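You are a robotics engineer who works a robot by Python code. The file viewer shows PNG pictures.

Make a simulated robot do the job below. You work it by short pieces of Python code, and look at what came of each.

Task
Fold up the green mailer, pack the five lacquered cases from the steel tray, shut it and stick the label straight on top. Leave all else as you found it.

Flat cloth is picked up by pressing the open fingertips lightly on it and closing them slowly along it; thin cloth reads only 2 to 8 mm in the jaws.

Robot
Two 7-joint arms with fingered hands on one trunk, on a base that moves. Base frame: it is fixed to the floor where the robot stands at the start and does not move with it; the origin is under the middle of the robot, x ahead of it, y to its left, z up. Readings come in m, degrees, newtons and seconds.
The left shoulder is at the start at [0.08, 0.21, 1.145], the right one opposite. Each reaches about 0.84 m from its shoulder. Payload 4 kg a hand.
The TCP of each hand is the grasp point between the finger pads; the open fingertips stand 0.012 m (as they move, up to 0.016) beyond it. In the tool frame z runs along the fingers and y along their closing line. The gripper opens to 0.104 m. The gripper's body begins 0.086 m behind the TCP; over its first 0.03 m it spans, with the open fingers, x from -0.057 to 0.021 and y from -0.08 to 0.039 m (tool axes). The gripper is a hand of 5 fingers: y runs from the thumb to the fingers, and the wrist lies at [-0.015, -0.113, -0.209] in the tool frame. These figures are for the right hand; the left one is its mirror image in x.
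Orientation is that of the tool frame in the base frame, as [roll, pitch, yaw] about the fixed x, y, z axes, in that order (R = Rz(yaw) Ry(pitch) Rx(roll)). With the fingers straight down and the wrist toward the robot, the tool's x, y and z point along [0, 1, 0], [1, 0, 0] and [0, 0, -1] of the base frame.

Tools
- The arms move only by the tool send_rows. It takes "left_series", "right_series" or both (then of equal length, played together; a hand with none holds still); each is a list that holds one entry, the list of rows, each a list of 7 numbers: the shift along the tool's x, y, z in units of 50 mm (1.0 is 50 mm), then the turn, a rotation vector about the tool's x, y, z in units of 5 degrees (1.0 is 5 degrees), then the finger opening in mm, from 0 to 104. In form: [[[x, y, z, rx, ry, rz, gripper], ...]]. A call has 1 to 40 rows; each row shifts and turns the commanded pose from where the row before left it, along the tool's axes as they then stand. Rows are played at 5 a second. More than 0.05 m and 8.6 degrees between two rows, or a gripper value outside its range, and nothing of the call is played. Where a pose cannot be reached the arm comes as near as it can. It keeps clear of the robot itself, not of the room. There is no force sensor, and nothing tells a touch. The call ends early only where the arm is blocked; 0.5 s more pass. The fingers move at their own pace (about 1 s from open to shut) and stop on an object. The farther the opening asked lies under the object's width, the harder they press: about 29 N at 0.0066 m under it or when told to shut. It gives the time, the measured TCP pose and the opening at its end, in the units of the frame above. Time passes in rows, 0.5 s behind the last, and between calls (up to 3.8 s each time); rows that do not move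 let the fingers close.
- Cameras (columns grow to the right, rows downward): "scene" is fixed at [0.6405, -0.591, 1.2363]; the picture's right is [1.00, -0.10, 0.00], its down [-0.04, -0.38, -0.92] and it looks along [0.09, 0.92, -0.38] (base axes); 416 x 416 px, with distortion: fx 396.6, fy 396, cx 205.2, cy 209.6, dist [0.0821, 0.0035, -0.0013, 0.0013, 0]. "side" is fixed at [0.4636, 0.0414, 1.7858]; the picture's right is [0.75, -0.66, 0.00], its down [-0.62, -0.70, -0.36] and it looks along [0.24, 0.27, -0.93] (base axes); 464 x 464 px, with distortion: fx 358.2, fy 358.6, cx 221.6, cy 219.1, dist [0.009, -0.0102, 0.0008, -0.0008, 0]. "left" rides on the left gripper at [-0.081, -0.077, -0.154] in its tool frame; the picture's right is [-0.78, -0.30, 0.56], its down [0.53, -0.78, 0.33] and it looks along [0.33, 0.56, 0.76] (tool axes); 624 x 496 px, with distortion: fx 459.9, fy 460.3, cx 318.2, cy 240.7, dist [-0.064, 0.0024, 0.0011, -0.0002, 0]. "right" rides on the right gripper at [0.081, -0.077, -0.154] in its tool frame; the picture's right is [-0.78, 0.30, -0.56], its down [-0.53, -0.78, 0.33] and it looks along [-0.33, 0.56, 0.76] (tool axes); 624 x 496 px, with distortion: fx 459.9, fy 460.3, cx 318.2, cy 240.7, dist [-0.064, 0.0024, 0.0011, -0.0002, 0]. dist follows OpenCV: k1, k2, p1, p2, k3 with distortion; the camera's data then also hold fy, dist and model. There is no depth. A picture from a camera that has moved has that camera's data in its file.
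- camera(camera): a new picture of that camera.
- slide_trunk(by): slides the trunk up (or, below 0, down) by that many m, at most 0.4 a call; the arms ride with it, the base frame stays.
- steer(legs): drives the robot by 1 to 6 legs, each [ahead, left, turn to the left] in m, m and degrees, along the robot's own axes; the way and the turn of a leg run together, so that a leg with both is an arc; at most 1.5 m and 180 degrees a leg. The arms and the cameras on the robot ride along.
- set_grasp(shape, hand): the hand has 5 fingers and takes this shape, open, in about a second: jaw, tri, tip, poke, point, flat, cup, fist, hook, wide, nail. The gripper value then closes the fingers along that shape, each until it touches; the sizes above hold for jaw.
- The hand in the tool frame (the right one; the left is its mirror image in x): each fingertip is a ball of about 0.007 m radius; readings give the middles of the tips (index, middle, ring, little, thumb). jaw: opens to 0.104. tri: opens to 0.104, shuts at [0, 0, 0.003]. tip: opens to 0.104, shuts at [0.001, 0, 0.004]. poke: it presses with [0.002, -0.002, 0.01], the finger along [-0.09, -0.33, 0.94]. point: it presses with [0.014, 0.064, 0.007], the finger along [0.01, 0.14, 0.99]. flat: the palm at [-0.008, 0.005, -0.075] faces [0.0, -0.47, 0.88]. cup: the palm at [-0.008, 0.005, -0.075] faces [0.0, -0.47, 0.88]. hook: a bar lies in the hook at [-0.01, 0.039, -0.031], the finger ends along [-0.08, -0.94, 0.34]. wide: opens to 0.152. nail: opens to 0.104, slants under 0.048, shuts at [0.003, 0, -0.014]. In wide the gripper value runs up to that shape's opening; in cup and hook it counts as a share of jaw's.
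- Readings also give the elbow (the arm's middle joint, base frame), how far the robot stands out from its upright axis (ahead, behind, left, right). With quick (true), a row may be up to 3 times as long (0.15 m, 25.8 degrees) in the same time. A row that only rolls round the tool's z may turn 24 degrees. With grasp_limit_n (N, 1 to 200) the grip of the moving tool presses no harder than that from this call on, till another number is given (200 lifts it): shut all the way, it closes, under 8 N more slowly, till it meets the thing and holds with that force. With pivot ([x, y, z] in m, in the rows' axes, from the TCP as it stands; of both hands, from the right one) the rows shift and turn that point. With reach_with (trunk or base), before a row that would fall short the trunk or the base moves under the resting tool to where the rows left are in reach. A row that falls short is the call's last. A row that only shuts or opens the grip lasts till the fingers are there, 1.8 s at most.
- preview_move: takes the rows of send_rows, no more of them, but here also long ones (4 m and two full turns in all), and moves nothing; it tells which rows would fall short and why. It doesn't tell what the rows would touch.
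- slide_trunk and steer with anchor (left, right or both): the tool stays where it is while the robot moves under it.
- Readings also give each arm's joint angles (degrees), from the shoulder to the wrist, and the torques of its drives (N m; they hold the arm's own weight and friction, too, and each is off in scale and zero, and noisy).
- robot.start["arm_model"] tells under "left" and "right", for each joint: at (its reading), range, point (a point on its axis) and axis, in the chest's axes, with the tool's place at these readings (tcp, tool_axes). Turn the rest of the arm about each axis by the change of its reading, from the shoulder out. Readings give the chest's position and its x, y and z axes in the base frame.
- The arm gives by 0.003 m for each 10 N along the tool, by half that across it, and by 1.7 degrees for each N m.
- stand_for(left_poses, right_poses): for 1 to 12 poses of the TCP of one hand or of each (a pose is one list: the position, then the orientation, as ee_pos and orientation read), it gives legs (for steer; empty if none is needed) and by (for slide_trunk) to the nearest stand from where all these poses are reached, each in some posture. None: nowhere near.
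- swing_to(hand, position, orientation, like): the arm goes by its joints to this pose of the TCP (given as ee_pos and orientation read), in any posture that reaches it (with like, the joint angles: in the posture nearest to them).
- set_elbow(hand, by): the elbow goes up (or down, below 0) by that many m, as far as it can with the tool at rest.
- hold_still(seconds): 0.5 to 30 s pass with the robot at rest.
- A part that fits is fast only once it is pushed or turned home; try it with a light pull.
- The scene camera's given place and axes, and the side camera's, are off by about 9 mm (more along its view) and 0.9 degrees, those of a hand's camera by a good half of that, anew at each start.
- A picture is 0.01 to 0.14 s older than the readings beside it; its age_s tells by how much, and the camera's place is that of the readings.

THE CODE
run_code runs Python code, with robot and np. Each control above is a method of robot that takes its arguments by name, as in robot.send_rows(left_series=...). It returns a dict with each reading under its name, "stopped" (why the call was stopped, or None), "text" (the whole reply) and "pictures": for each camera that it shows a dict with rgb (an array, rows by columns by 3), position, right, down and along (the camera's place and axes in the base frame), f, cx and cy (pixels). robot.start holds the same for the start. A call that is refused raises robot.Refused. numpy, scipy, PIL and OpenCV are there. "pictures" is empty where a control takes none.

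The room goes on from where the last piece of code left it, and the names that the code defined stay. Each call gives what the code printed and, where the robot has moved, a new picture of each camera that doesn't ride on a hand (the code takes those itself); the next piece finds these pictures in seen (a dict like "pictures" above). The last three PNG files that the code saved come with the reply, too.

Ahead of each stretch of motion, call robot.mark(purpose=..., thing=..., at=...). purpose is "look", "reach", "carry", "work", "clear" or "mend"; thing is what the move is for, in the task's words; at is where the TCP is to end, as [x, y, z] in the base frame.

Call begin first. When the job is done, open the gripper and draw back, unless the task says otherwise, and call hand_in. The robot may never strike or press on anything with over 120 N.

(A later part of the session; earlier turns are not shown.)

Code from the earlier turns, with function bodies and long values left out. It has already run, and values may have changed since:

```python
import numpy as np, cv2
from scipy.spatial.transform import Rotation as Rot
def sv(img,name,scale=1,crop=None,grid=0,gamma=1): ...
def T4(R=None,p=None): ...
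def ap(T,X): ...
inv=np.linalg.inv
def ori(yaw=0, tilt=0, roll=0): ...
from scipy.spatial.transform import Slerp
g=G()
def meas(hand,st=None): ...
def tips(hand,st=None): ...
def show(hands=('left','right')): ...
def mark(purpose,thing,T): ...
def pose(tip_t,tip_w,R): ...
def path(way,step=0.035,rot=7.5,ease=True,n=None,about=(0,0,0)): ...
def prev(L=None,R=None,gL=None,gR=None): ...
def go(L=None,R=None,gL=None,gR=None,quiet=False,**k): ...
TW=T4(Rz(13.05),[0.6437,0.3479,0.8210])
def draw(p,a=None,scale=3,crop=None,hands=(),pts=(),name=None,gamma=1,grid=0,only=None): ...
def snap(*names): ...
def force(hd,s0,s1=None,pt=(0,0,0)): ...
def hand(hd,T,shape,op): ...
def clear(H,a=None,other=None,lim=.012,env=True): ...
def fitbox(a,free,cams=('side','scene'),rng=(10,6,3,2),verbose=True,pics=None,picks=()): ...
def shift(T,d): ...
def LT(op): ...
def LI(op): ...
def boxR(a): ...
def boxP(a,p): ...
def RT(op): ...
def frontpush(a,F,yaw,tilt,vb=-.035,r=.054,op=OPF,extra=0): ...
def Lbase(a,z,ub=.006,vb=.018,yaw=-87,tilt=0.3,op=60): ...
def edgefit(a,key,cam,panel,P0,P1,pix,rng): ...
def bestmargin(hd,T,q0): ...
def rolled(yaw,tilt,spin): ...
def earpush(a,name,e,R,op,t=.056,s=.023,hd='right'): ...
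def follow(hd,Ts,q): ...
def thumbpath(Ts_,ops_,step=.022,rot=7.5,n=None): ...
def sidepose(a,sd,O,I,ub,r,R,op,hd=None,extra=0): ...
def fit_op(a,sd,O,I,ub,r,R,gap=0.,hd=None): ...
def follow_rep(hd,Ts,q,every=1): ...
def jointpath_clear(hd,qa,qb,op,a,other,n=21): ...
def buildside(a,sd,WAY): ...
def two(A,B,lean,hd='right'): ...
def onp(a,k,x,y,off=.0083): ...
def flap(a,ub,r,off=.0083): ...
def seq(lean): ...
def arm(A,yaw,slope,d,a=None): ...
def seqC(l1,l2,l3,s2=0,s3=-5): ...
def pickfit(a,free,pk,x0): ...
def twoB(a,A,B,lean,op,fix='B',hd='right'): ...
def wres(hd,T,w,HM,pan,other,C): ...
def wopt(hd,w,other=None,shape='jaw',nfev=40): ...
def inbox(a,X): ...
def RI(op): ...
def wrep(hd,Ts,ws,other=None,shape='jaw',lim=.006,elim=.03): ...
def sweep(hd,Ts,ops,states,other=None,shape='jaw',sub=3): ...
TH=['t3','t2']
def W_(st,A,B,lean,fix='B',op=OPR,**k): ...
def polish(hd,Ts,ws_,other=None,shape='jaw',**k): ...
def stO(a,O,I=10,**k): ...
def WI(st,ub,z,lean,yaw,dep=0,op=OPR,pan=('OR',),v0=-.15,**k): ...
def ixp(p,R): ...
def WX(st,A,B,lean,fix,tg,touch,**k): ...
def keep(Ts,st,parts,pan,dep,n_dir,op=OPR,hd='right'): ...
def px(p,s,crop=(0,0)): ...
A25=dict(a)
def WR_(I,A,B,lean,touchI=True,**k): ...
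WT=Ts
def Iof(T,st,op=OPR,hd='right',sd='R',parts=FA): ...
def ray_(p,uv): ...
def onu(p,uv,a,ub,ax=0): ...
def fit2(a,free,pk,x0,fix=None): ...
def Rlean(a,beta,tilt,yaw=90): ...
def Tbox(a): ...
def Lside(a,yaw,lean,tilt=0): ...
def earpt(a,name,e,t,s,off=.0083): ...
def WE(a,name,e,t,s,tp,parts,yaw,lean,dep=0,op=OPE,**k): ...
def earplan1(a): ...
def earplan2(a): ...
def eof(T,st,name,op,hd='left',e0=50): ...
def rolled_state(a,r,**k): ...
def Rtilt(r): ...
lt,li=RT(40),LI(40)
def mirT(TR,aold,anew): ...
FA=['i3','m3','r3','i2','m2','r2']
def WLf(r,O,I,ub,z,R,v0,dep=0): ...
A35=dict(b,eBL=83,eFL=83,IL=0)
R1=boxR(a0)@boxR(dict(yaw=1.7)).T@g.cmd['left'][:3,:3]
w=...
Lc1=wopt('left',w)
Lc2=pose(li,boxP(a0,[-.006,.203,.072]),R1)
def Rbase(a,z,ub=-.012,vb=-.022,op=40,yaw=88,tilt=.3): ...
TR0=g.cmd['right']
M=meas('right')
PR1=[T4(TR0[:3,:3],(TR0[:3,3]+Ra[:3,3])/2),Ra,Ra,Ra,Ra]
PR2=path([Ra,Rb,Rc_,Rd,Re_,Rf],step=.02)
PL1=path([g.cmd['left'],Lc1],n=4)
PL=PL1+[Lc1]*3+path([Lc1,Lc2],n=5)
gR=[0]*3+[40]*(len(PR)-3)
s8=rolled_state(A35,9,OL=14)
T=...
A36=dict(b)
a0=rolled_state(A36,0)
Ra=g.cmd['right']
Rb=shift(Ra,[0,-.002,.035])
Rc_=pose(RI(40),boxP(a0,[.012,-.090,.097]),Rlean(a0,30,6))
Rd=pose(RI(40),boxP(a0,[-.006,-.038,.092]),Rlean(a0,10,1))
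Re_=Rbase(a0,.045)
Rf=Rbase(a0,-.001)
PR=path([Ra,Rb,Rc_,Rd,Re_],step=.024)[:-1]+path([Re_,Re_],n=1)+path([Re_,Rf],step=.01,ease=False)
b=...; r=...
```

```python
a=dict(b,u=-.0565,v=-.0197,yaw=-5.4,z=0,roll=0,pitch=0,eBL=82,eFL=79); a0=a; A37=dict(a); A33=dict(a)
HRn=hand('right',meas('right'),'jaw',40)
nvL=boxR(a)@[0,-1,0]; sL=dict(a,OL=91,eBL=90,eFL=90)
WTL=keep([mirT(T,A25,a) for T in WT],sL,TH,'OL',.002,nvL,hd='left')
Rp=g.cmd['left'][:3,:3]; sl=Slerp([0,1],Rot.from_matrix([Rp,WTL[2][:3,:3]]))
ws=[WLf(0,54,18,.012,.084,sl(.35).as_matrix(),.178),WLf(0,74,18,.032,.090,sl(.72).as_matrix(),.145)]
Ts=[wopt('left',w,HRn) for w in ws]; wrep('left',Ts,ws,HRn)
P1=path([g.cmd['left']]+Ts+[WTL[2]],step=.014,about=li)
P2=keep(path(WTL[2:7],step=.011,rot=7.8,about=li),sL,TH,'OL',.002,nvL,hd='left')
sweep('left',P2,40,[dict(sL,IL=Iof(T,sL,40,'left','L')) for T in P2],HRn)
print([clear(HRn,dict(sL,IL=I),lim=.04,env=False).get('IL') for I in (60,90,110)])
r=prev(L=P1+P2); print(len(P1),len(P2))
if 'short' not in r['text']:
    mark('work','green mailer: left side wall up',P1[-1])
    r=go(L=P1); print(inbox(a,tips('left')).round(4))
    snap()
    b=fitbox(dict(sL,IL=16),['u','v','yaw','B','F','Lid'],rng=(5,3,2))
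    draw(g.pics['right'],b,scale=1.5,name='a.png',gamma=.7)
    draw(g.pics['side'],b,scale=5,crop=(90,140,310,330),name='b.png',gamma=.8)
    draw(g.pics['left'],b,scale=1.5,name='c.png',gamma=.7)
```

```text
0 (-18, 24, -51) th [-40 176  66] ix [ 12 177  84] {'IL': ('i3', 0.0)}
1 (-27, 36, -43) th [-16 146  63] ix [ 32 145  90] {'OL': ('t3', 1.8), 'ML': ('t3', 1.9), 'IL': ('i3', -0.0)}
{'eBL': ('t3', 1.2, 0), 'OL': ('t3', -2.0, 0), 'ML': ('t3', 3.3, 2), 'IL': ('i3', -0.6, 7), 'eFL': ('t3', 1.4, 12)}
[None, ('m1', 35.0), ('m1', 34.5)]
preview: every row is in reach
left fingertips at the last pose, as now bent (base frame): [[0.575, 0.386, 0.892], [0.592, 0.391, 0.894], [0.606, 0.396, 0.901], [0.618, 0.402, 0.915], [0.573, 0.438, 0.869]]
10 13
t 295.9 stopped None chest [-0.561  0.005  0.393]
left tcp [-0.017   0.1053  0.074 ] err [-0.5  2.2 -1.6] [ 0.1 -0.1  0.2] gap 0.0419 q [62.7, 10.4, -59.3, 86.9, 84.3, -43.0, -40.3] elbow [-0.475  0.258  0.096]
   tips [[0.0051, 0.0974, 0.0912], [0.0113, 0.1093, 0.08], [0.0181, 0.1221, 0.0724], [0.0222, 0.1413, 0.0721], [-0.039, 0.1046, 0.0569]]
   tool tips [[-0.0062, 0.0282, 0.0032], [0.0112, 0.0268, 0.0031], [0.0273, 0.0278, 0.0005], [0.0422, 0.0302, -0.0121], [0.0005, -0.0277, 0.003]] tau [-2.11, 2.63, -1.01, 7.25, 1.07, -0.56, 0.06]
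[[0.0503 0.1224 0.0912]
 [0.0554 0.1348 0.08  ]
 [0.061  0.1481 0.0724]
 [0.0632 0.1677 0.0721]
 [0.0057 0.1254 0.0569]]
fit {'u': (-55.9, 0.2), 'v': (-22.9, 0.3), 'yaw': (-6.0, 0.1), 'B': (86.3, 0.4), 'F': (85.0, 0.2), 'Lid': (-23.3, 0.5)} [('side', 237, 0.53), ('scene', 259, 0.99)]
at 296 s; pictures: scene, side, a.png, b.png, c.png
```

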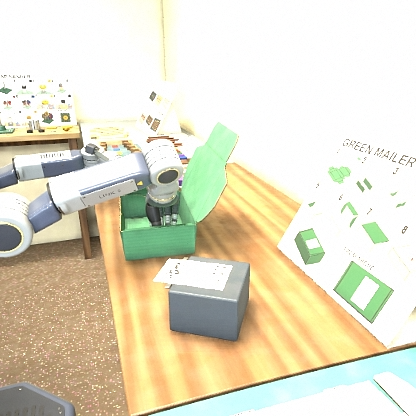

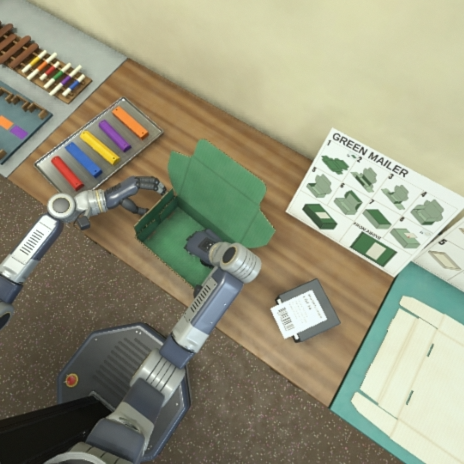

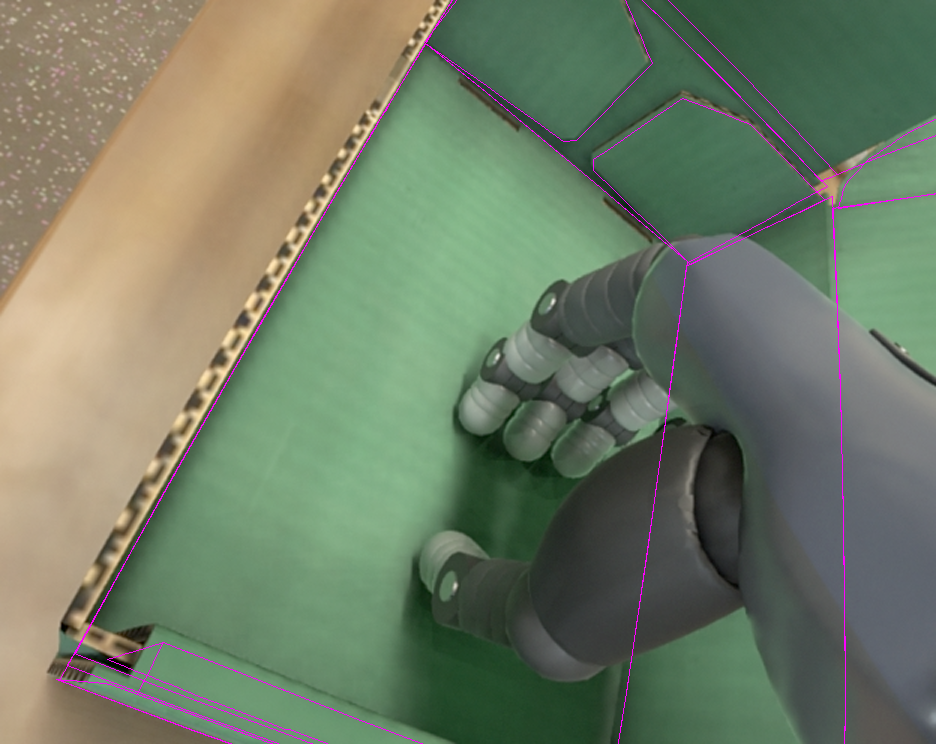

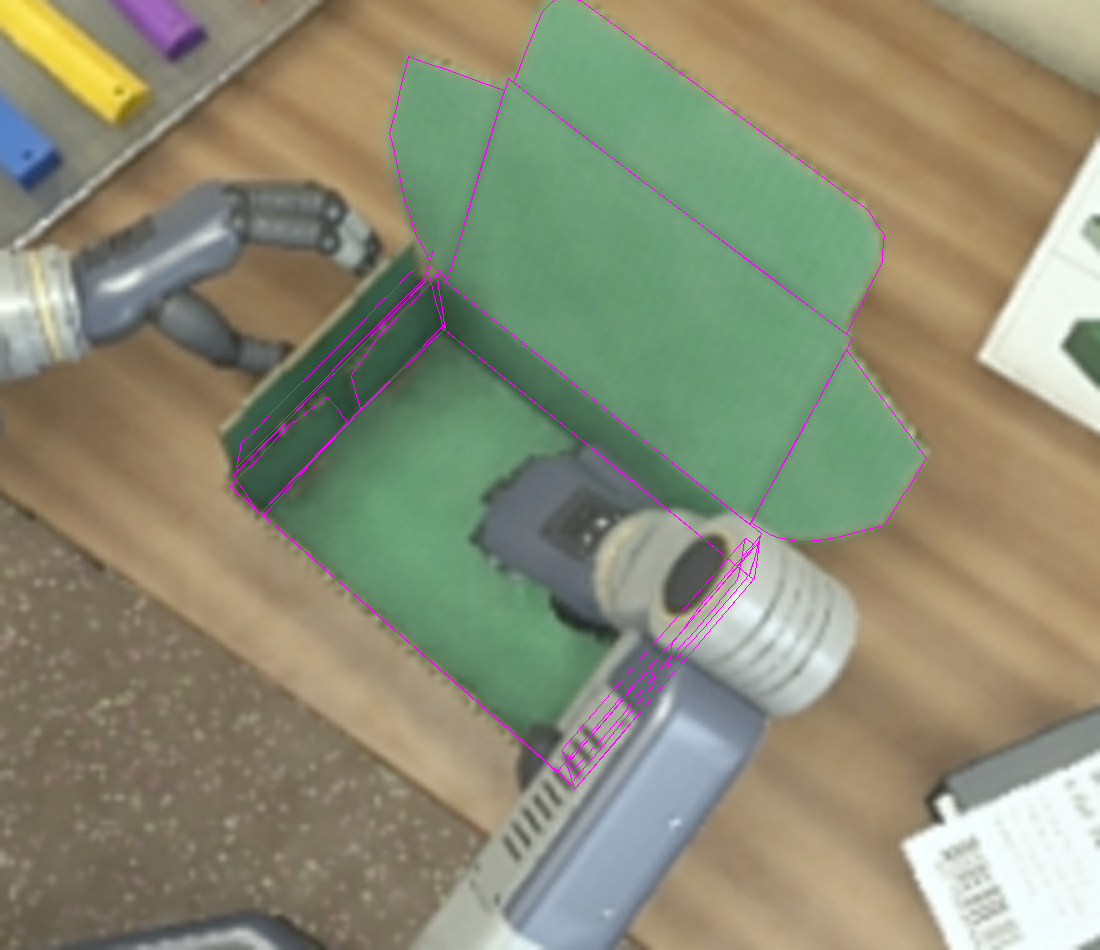

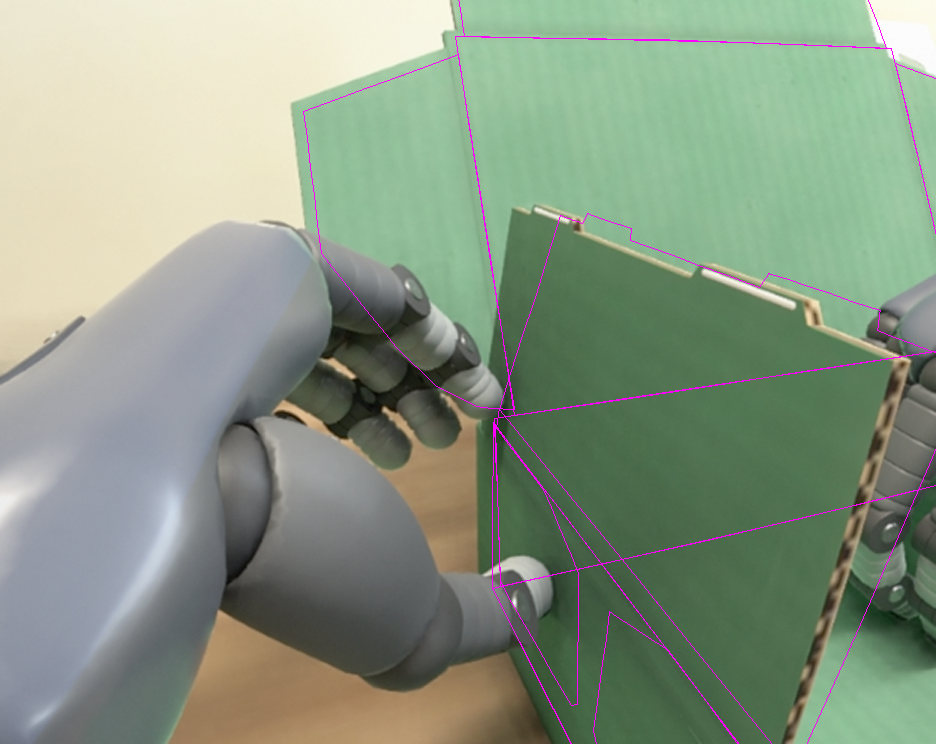

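```python
a=dict(b,u=-.056,v=-.0208,yaw=-5.8); a0=a; A38=dict(a)
nvL=boxR(a)@[0,-1,0]; sL=dict(a,OL=91,eBL=90,eFL=90)
WTL=keep([mirT(T,A25,a) for T in WT],sL,TH,'OL',.002,nvL,hd='left')
def Lwall(a,ub,vb,z,beta,tilt,op): return mirT(pose(RT(op),boxP(a,[ub,-vb,z]),Rlean(a,beta,tilt)),a,a)
P2=keep(path([g.cmd['left']]+WTL[3:8],step=.011,rot=7.8,about=li,ease=False),sL,TH,'OL',.002,nvL,hd='left')
way=[P2[-1],Lwall(a,.006,.1238,.036,26,11,40),Lwall(a,.024,.1238,.036,44,8,36),Lwall(a,.030,.1235,.024,48,8,30),Lwall(a,.030,.1232,.008,48,8,30)]
P3,o3=thumbpath(way,[40,40,36,30,30],step=.008)
o3q=[40 if o>38 else 35 if o>33 else 30 for o in o3]
P3=[T@T4(None,RT(o)-RT(q)) for T,o,q in zip(P3,o3,o3q)]
sM=dict(sL,ML=0)
for T,o in zip(P3,o3q):
    I_=Iof(T,sL,o,'left','L'); print(o,(inbox(a,ap(T,RT(o)))*1e3).round(),(inbox(a,ap(T,LI(o)))*1e3).round(),I_,{k:v for k,v in clear(hand('left',T,'jaw',o),dict(sL,IL=I_),HRn,lim=.006).items() if k[0]!='e'})
PL=P2+P3+[P3[-1]]*4; gL=[40]*len(P2)+o3q
r=prev(L=PL); print(len(PL))
if 'short' not in r['text']:
    mark('work','green mailer: roll the left inner wall over and press its top down',PL[-1])
    S0=g.st; r=go(L=PL,gL=gL,grasp_limit_n=14); print(inbox(a,tips('left')).round(4))
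    snap()
    draw(g.pics['right'],None,scale=2.5,crop=(240,0,624,260),name='a.png',gamma=.55)
    draw(g.pics['left'],None,scale=1.5,name='c.png',gamma=.7)
```

```text
40 [ -3. 124.  39.] [-9. 71. 54.] 124.0 {'OL': ('t3', -2.1), 'IL': ('i3', -0.6)}
40 [  0. 124.  37.] [-7. 70. 49.] 129.0 {'OL': ('t3', -2.2), 'IL': ('i3', -0.2)}
40 [  5. 124.  36.] [-4. 70. 43.] 133.0 {'OL': ('t3', -2.3), 'IL': ('i3', -0.6)}
40 [ 10. 124.  36.] [ 1. 69. 40.] 135.0 {'OL': ('t3', -2.3), 'IL': ('i3', -0.6)}
35 [ 18. 124.  36.] [ 9. 74. 38.] 141.0 {'OL': ('t3', -2.2), 'IL': ('i3', -0.4)}
35 [ 24. 124.  36.] [16. 74. 36.] 142.0 {'OL': ('t3', -2.3), 'IL': ('i3', -0.5)}
35 [ 28. 124.  31.] [20. 74. 31.] 145.0 {'OL': ('t3', -2.5), 'ML': ('t0', 4.7), 'IL': ('i3', -0.5), 'other': ('m1', 'm1', 34.6)}
30 [ 30. 123.  23.] [22. 79. 22.] 153.0 {'OL': ('t3', -2.8), 'ML': ('palm', 1.4), 'IL': ('i3', -1.0)}
30 [ 30. 123.  16.] [22. 79. 15.] 156.0 {'OL': ('t3', -3.1), 'ML': ('palm', -5.0), 'IL': ('palm', -5.0), 'other': ('m1', 'm1', 34.4)}
30 [ 30. 123.  11.] [22. 78. 10.] 157.0 {'base': ('i3', 1.2), 'OL': ('palm', -7.4), 'ML': ('palm', -10.3), 'IL': ('palm', -10.3), 'table': ('i3', 2.3), 'other': ('m1', 'm1', 34.1)}
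30 [ 30. 123.   8.] [22. 78.  7.] 157.0 {'base': ('i3', -1.7), 'OL': ('palm', -10.4), 'ML': ('palm', -13.3), 'IL': ('palm', -13.3), 'table': ('i3', -0.7), 'other': ('m1', 'm1', 34.1)}
preview: every row is in reach
left fingertips at the last pose, as now bent (base frame): [[0.606, 0.39, 0.828], [0.618, 0.392, 0.84], [0.625, 0.392, 0.854], [0.626, 0.392, 0.874], [0.609, 0.446, 0.828]]
27
t 301.4 stopped None chest [-0.561  0.004  0.394]
left tcp [-0.0222  0.0761  0.0204] err [-2.  -0.8  8.5] [-0.1  1.9 -0.2] gap 0.0278 q [54.8, 30.5, -75.7, 84.6, 76.8, -49.7, -113.0] elbow [-0.413  0.346  0.129]
   tips [[-0.0282, 0.0526, 0.0153], [-0.0164, 0.0528, 0.0274], [-0.009, 0.0516, 0.0426], [-0.0052, 0.0521, 0.0622], [-0.0158, 0.0986, 0.0164]]
   tool tips [[-0.0062, 0.0236, 0.0044], [0.0107, 0.0222, 0.0043], [0.0268, 0.0234, -0.0007], [0.0435, 0.0241, -0.0117], [0.0, -0.0236, 0.0023]] tau [-0.28, 2.55, -1.49, -1.29, -1.67, -0.69, -0.53]
[[0.0202 0.0758 0.0153]
 [0.032  0.0772 0.0274]
 [0.0395 0.0768 0.0426]
 [0.0431 0.0777 0.0622]
 [0.0279 0.1228 0.0164]]
at 301 s; pictures: scene, side, a.png, c.png
```

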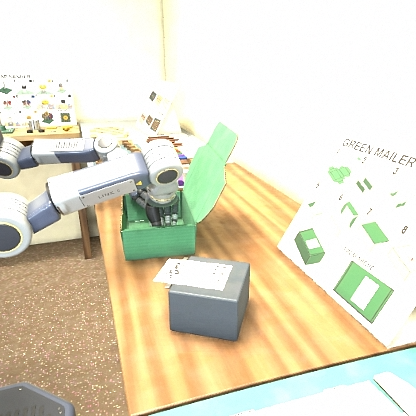

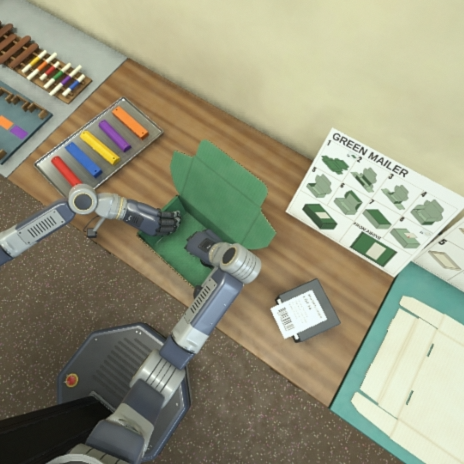

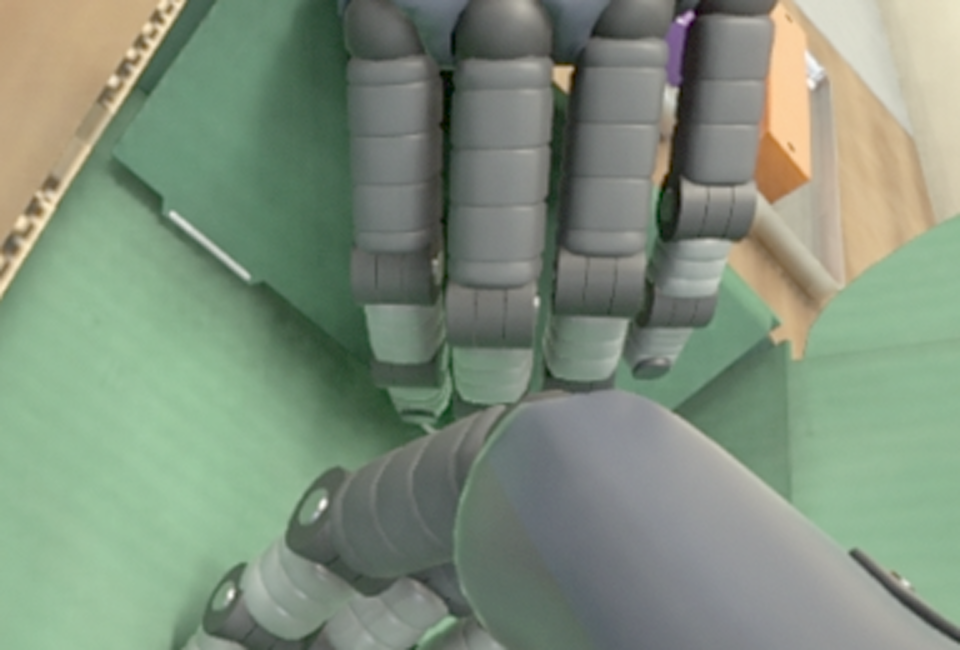

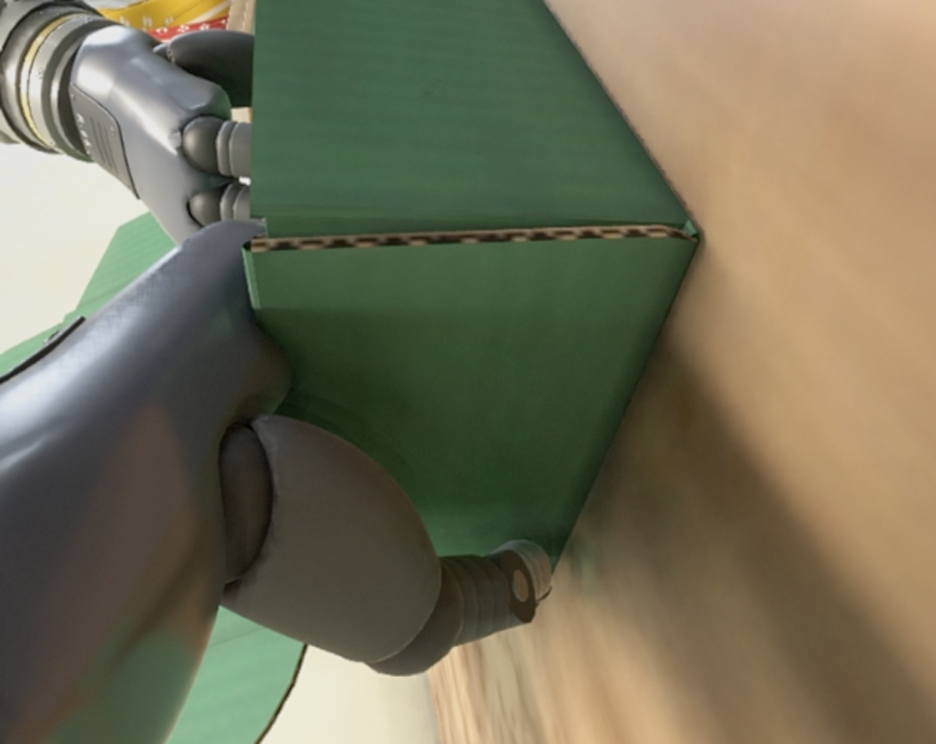

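```python
import inspect
print(a)
print(g.grip)
show()
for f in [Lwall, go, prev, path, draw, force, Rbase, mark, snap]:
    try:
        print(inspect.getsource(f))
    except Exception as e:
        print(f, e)
```

```text
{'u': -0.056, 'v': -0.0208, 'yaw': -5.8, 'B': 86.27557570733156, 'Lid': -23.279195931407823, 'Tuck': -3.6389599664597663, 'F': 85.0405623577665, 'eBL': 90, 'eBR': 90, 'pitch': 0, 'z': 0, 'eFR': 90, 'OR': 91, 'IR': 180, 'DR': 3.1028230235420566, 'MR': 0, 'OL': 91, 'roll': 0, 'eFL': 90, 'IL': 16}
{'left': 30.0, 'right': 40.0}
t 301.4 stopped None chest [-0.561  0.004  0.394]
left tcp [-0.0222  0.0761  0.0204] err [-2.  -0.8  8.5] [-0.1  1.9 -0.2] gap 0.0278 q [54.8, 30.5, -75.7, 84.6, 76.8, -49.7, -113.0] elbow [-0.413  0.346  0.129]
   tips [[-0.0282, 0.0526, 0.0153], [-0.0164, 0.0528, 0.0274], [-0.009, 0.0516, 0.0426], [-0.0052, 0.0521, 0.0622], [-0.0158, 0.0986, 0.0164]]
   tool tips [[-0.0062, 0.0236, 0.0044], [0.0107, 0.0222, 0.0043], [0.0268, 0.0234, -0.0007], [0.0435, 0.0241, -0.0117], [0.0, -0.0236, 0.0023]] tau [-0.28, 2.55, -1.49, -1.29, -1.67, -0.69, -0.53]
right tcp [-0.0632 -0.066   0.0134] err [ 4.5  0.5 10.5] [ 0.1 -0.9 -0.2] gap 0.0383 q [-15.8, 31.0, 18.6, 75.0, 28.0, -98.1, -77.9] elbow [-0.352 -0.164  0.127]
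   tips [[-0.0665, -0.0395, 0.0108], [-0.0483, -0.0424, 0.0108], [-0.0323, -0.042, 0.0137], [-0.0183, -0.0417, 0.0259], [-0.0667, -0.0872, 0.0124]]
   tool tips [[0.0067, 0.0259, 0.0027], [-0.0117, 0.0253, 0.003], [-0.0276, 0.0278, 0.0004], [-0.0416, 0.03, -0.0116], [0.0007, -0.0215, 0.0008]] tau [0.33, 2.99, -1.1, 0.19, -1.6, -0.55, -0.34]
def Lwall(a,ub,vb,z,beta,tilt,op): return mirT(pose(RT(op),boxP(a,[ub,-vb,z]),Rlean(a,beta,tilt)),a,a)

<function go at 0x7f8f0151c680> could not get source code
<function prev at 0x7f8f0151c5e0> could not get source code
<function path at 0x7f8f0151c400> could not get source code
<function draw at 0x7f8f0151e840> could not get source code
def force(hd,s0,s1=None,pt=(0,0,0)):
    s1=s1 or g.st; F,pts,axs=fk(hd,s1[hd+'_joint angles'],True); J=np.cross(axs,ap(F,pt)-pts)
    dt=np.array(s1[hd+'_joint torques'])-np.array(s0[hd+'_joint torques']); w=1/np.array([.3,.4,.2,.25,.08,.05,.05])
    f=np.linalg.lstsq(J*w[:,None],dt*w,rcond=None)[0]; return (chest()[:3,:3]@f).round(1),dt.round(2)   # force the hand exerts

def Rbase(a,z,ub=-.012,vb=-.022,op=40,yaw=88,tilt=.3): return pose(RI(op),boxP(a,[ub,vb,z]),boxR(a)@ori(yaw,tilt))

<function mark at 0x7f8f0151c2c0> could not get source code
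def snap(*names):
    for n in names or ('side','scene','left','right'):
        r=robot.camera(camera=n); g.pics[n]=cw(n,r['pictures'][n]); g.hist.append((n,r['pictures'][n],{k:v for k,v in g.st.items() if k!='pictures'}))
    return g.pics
at 301 s; pictures: none, as the robot has not moved
```

```python
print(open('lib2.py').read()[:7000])
print('-----')
for i,l in enumerate(g.log):
    t=l['text'].split('\n')[0]
    tt=float(t.split(':')[1])
    if 185<tt<235:
        print(i,tt,l['right_finger_gap'],np.round(ap(inv(TW),np.array(l['right_ee_pos'])),4),l['right_orientation'])
snap()
```

```text
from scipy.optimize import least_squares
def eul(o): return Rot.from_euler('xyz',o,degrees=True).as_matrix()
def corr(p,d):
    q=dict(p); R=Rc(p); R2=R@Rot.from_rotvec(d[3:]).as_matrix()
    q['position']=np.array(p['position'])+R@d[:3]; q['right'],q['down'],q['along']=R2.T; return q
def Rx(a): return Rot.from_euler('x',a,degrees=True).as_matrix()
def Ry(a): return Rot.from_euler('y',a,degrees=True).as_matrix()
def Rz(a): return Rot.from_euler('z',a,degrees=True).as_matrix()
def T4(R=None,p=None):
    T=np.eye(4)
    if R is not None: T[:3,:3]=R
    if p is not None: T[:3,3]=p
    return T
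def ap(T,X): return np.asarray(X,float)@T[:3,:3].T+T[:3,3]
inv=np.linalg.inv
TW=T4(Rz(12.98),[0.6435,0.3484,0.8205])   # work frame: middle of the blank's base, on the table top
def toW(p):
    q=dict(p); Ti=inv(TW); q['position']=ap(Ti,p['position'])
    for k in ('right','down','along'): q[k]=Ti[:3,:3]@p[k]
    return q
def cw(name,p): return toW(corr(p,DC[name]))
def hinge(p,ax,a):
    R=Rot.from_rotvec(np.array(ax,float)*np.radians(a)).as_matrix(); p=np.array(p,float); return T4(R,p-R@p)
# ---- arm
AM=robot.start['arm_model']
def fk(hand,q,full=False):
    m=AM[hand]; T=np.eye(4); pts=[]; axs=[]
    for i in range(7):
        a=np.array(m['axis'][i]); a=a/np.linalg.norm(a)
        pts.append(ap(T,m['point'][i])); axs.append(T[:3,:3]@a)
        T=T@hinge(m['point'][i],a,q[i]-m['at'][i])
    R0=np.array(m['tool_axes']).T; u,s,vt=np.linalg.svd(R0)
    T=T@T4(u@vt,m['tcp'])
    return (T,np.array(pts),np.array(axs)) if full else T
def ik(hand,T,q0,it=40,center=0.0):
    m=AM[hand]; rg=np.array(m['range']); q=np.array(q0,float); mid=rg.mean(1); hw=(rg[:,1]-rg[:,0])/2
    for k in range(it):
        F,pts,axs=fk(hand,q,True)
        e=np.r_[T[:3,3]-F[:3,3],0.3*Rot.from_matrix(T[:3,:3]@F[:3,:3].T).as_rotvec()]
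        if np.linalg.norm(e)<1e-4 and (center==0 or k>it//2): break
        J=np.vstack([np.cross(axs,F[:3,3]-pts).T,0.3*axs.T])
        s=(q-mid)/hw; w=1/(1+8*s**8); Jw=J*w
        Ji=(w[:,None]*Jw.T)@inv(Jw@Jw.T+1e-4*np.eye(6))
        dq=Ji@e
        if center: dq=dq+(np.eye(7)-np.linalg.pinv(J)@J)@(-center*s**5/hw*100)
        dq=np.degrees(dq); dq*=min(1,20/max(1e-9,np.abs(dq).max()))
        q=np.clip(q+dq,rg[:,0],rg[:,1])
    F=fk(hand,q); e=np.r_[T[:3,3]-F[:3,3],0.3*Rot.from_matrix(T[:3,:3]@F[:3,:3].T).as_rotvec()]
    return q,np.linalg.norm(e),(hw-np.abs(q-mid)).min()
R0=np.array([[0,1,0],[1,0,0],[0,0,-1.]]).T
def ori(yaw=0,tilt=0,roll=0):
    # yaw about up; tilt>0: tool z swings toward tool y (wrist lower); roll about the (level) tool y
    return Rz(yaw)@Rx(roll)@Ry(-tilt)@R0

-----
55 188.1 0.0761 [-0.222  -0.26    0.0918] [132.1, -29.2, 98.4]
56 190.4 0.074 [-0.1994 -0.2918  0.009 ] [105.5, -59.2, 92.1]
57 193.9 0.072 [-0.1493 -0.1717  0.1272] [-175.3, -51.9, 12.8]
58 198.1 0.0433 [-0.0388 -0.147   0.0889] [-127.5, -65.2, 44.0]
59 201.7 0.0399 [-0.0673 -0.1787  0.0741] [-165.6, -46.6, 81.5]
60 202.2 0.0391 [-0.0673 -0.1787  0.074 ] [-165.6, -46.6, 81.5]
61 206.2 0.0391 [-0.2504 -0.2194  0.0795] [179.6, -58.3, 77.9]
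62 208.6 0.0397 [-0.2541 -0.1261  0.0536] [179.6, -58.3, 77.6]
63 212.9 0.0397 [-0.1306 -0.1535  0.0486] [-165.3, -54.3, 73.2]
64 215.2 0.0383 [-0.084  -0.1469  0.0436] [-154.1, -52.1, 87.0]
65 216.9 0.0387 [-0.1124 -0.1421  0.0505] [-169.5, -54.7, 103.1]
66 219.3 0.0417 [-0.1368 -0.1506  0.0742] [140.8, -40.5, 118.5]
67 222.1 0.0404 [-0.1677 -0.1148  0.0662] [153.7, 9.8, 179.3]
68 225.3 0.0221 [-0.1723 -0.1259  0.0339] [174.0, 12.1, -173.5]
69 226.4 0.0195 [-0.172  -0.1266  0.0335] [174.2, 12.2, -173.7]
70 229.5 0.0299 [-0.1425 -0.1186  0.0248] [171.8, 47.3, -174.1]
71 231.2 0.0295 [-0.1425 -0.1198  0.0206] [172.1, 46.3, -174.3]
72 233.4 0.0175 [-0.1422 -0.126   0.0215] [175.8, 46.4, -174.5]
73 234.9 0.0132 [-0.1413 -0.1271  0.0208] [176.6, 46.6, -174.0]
at 301 s; pictures: none, as the robot has not moved
```

```python
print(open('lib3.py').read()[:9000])
draw(g.pics['right'],a,3,(240,0,624,260),name='a.png',hands=False) if False else None
sv(g.pics['right']['rgb'],'a.png',2)
sv(g.pics['left']['rgb'],'b.png',2)
sv(g.pics['side']['rgb'],'c.png',2)
```

```text
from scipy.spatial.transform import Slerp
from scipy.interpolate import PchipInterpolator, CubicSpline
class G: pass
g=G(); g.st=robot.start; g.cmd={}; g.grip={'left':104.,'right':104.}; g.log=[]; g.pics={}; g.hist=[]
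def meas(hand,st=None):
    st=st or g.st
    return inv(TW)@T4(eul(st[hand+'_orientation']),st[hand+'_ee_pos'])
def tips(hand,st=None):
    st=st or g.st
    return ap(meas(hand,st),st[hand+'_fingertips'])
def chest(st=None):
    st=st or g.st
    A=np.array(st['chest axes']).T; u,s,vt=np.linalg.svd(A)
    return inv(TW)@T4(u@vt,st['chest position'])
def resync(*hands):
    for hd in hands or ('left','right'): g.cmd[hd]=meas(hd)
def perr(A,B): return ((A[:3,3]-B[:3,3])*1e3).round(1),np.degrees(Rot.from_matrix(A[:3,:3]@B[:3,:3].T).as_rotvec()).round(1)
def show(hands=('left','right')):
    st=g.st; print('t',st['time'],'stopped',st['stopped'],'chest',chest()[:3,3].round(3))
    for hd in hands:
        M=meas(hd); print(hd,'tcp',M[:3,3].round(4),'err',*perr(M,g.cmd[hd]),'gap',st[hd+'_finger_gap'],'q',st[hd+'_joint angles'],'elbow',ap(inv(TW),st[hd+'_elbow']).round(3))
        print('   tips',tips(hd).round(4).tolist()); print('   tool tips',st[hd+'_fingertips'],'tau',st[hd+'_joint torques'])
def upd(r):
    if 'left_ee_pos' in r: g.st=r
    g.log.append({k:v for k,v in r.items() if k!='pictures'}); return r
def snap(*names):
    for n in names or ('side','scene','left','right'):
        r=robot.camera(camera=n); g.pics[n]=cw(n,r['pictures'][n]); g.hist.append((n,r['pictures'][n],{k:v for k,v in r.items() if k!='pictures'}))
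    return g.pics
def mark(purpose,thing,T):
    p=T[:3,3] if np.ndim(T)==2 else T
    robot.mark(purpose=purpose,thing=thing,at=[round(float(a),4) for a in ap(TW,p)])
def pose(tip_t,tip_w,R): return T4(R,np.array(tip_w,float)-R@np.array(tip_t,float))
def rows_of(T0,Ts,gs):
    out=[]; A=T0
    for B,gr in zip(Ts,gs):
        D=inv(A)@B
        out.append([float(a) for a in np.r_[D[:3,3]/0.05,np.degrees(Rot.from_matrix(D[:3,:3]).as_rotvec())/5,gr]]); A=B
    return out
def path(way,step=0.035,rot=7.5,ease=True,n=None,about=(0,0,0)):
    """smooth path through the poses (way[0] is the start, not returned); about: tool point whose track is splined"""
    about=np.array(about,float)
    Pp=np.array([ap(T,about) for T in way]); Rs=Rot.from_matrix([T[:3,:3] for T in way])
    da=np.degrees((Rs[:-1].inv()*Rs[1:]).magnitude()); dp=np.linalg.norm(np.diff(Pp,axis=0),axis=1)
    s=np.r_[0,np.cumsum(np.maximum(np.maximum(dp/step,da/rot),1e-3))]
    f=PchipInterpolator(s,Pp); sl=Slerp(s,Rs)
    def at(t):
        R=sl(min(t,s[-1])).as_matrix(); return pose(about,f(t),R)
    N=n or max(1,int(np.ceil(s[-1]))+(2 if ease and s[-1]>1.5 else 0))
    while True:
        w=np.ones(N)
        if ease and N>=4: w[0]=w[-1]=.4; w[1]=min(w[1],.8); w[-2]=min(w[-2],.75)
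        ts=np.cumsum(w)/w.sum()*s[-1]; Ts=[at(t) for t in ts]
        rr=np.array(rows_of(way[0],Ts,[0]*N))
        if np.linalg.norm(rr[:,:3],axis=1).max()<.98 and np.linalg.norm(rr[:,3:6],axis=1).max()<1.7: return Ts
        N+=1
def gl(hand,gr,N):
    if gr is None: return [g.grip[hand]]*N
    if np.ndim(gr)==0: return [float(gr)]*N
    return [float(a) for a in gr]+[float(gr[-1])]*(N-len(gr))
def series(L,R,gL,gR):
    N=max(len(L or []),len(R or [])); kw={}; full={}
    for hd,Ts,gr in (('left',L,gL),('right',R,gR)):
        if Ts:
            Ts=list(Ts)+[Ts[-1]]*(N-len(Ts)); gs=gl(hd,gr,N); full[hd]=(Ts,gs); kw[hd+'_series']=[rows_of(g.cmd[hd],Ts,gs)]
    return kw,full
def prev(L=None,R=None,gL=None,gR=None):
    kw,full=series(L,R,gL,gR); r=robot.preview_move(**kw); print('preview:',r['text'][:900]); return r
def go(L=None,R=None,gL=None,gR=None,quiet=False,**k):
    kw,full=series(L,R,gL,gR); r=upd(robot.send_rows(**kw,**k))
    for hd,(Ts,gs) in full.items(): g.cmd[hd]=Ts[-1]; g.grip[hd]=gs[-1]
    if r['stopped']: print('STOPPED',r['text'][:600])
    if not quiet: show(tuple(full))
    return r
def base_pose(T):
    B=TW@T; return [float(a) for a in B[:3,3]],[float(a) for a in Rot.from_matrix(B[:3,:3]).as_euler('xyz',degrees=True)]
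at 301 s; pictures: a.png, b.png, c.png
```

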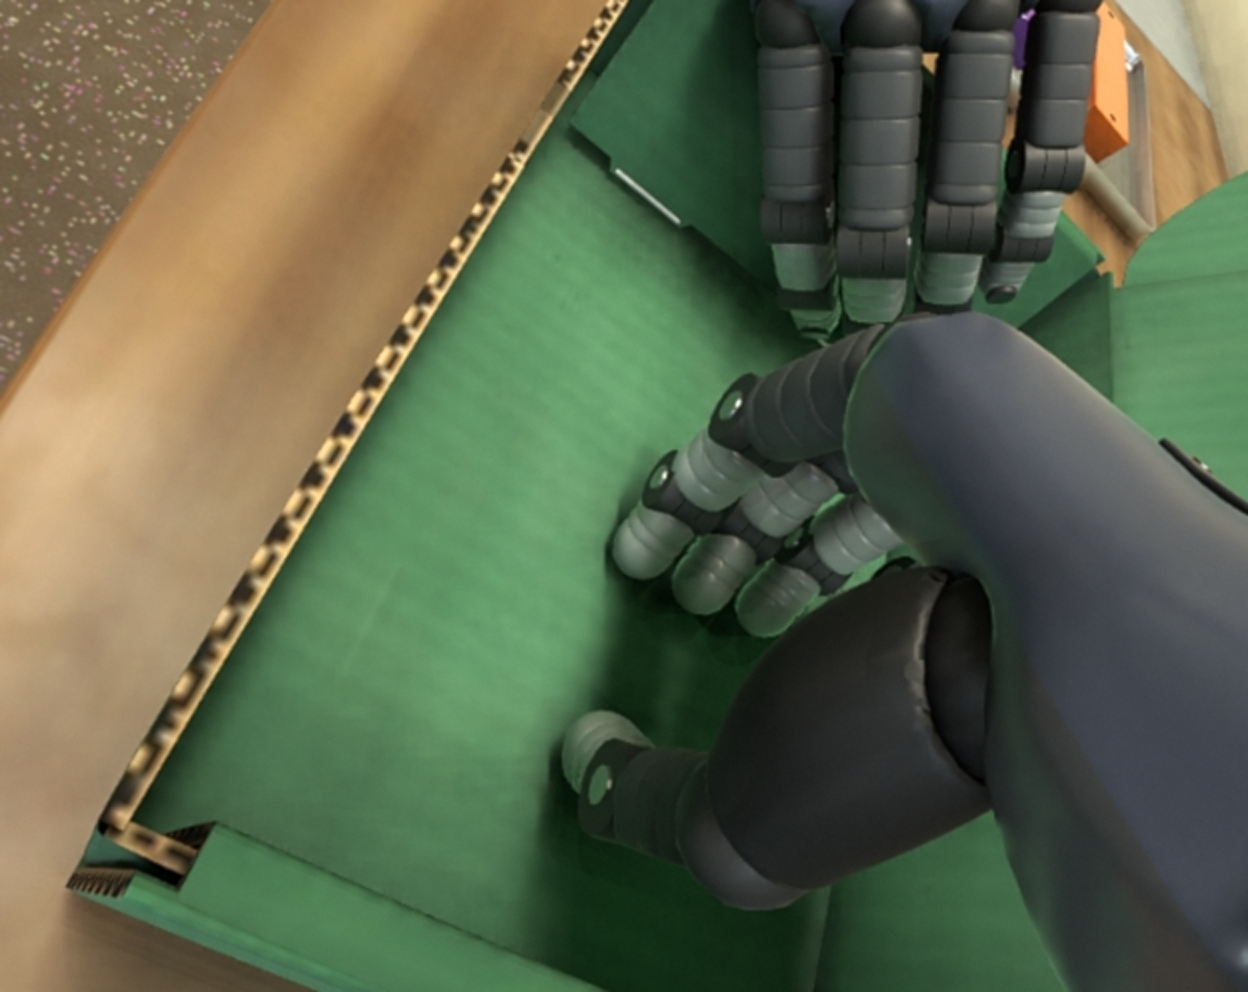

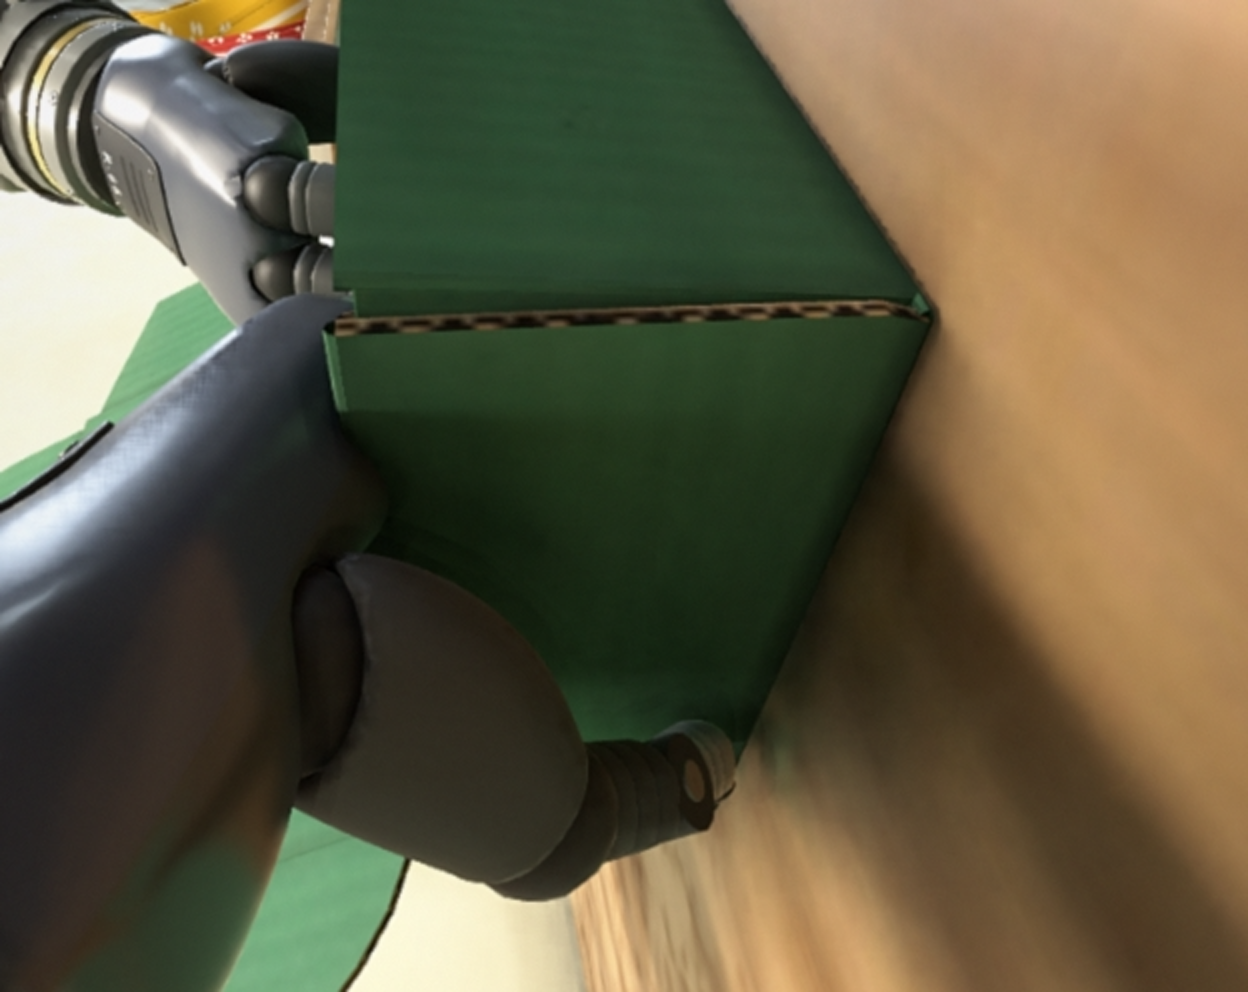

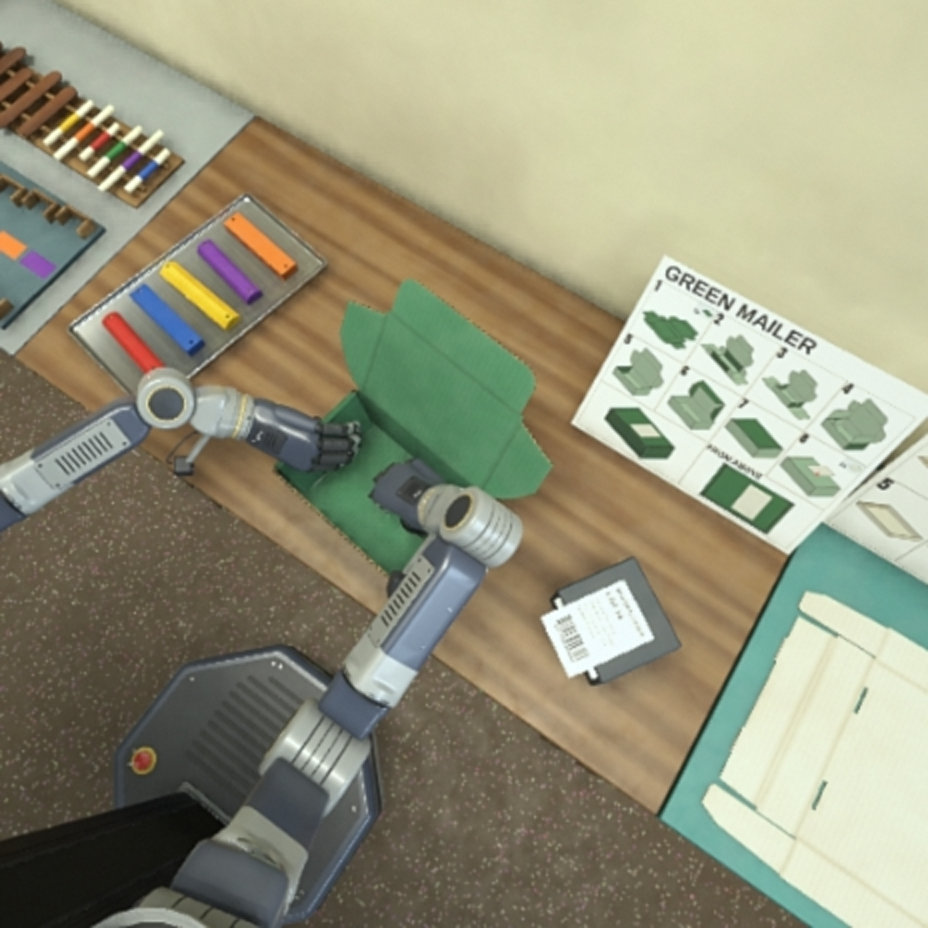

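```python
spec=[(.1232,.014,8,30,30),(.1233,.020,7.5,28,28),(.1235,.024,7,26,26),(.1237,.025,6,21,21),(.1240,.026,5,17,17),(.1243,.027,4.5,12,12),(.1245,.028,4,8,8),(.1245,.029,4,8,4),(.1245,.029,4,8,0),(.1245,.029,4,8,0)]
Ls=[Lwall(a,.030,vb,z,48,tl,op) for vb,z,tl,op,gr in spec]; gs=[s[4] for s in spec]
r=prev(L=Ls,gL=gs)
if 'short' not in r['text']:
    mark('work','left inner wall of the mailer',Ls[-1])
    s0=g.st
    go(L=Ls,gL=gs,grasp_limit_n=200)
    print(inbox(a,tips('left')).round(4))
    snap('right','left')
    sv(g.pics['right']['rgb'],'a.png',3,(240,0,624,260))
```

```text
preview: every row is in reach
left fingertips at the last pose, as now bent (base frame): [[0.607, 0.407, 0.845], [0.619, 0.409, 0.858], [0.626, 0.409, 0.872], [0.628, 0.409, 0.892], [0.607, 0.454, 0.848]]
t 304.0 stopped None chest [-0.56   0.004  0.393]
left tcp [-0.0182  0.0878  0.0276] err [-0.9 -0.8 -3.7] [ 0.5  0.5 -0. ] gap 0.0084 q [56.6, 29.7, -76.6, 88.6, 68.8, -48.7, -107.3] elbow [-0.419  0.346  0.132]
   tips [[-0.0218, 0.0783, 0.0205], [-0.0113, 0.077, 0.0345], [-0.0018, 0.0759, 0.0482], [0.0007, 0.0749, 0.068], [-0.0174, 0.0959, 0.024]]
   tool tips [[-0.0069, 0.0096, 0.0035], [0.0106, 0.0099, 0.0019], [0.0271, 0.0101, -0.0003], [0.0435, 0.0115, -0.0117], [-0.0027, -0.0083, 0.0019]] tau [-0.19, 8.09, 5.24, 9.26, 1.52, 2.11, -0.11]
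[[0.024  0.1021 0.0205]
 [0.0346 0.1018 0.0345]
 [0.0442 0.1016 0.0482]
 [0.0468 0.1009 0.068 ]
 [0.0266 0.12   0.024 ]]
at 304 s; pictures: scene, side, a.png
```

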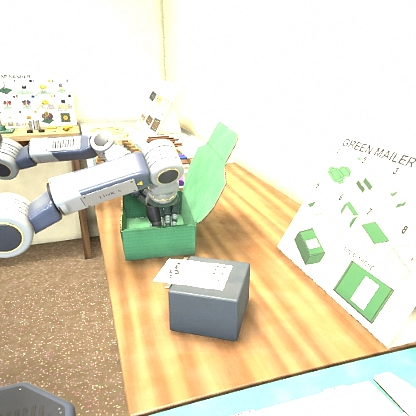

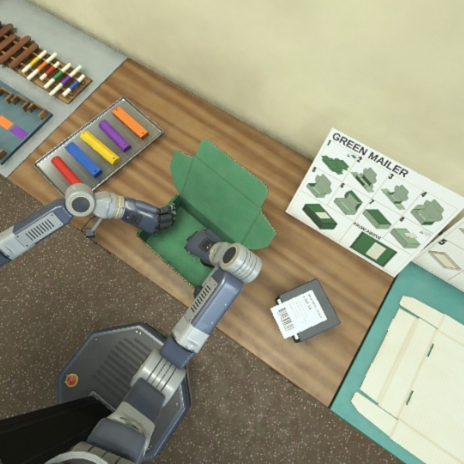

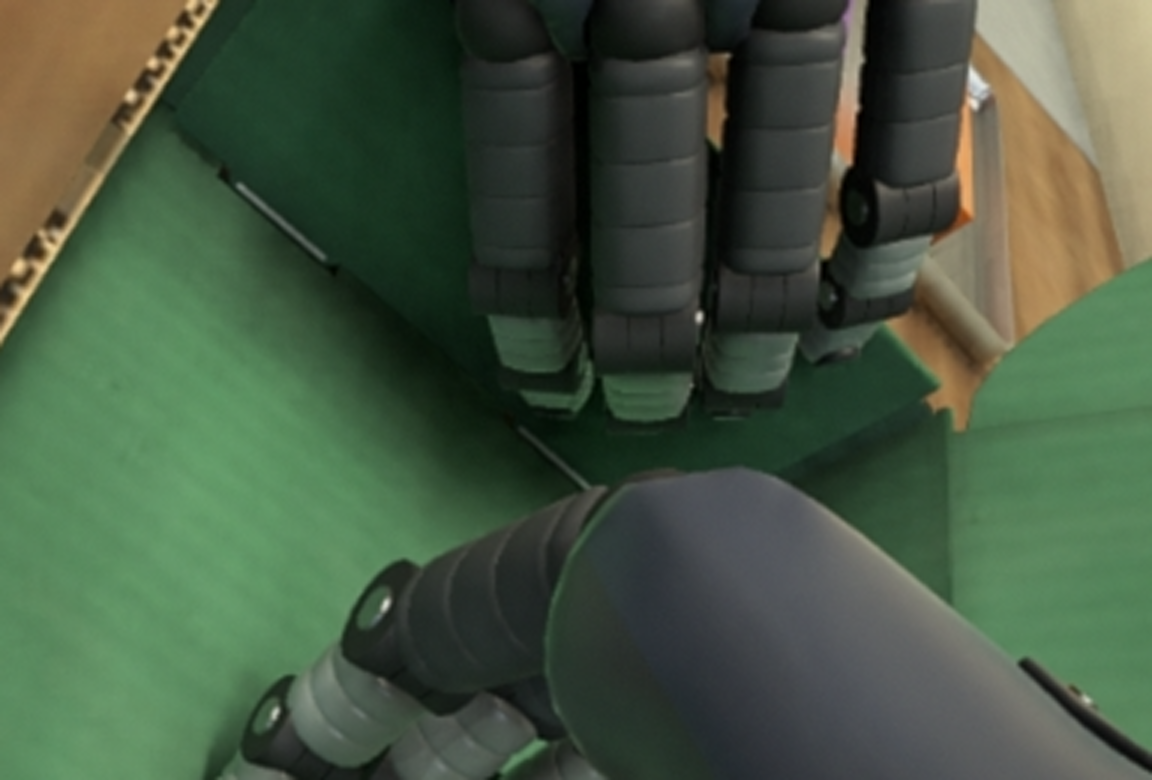

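```python
Ls=[Lwall(a,.030,.1245,z,48,4,8) for z in (.025,.020,.015,.011,.008,.006,.006)]
r=prev(L=Ls,gL=0)
if 'short' not in r['text']:
    mark('work','left inner wall of the mailer',Ls[-1])
    s0=g.st
    go(L=Ls,gL=0,grasp_limit_n=14)
    print(inbox(a,tips('left')).round(4))
    snap('right','left')
    sv(g.pics['right']['rgb'],'a.png',3,(240,0,624,260))
    sv(g.pics['left']['rgb'],'b.png',1.5)
```

```text
preview: every row is in reach
left fingertips at the last pose, as now bent (base frame): [[0.605, 0.42, 0.821], [0.616, 0.421, 0.836], [0.625, 0.422, 0.849], [0.627, 0.422, 0.869], [0.606, 0.439, 0.825]]
t 305.5 stopped None chest [-0.561  0.002  0.393]
left tcp [-0.0183  0.0873  0.0224] err [-1.  -1.3 14.1] [-0.3  0.9  0.9] gap 0.0107 q [56.9, 29.8, -77.5, 87.4, 69.7, -47.3, -107.3] elbow [-0.415  0.343  0.13 ]
   tips [[-0.0212, 0.0777, 0.0165], [-0.0097, 0.0769, 0.0283], [-0.0006, 0.0748, 0.0433], [0.0013, 0.0752, 0.0628], [-0.0142, 0.0968, 0.022]]
   tool tips [[-0.0058, 0.0095, 0.0032], [0.0107, 0.0094, 0.0036], [0.028, 0.0111, 0.0003], [0.0435, 0.0115, -0.0117], [0.0019, -0.01, 0.0019]] tau [0.42, 3.13, -2.64, -5.34, -2.27, -2.14, -0.22]
[[0.0247 0.1016 0.0165]
 [0.0362 0.1019 0.0283]
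 [0.0455 0.1007 0.0433]
 [0.0473 0.1013 0.0628]
 [0.0297 0.1212 0.022 ]]
at 306 s; pictures: scene, side, a.png, b.png
```

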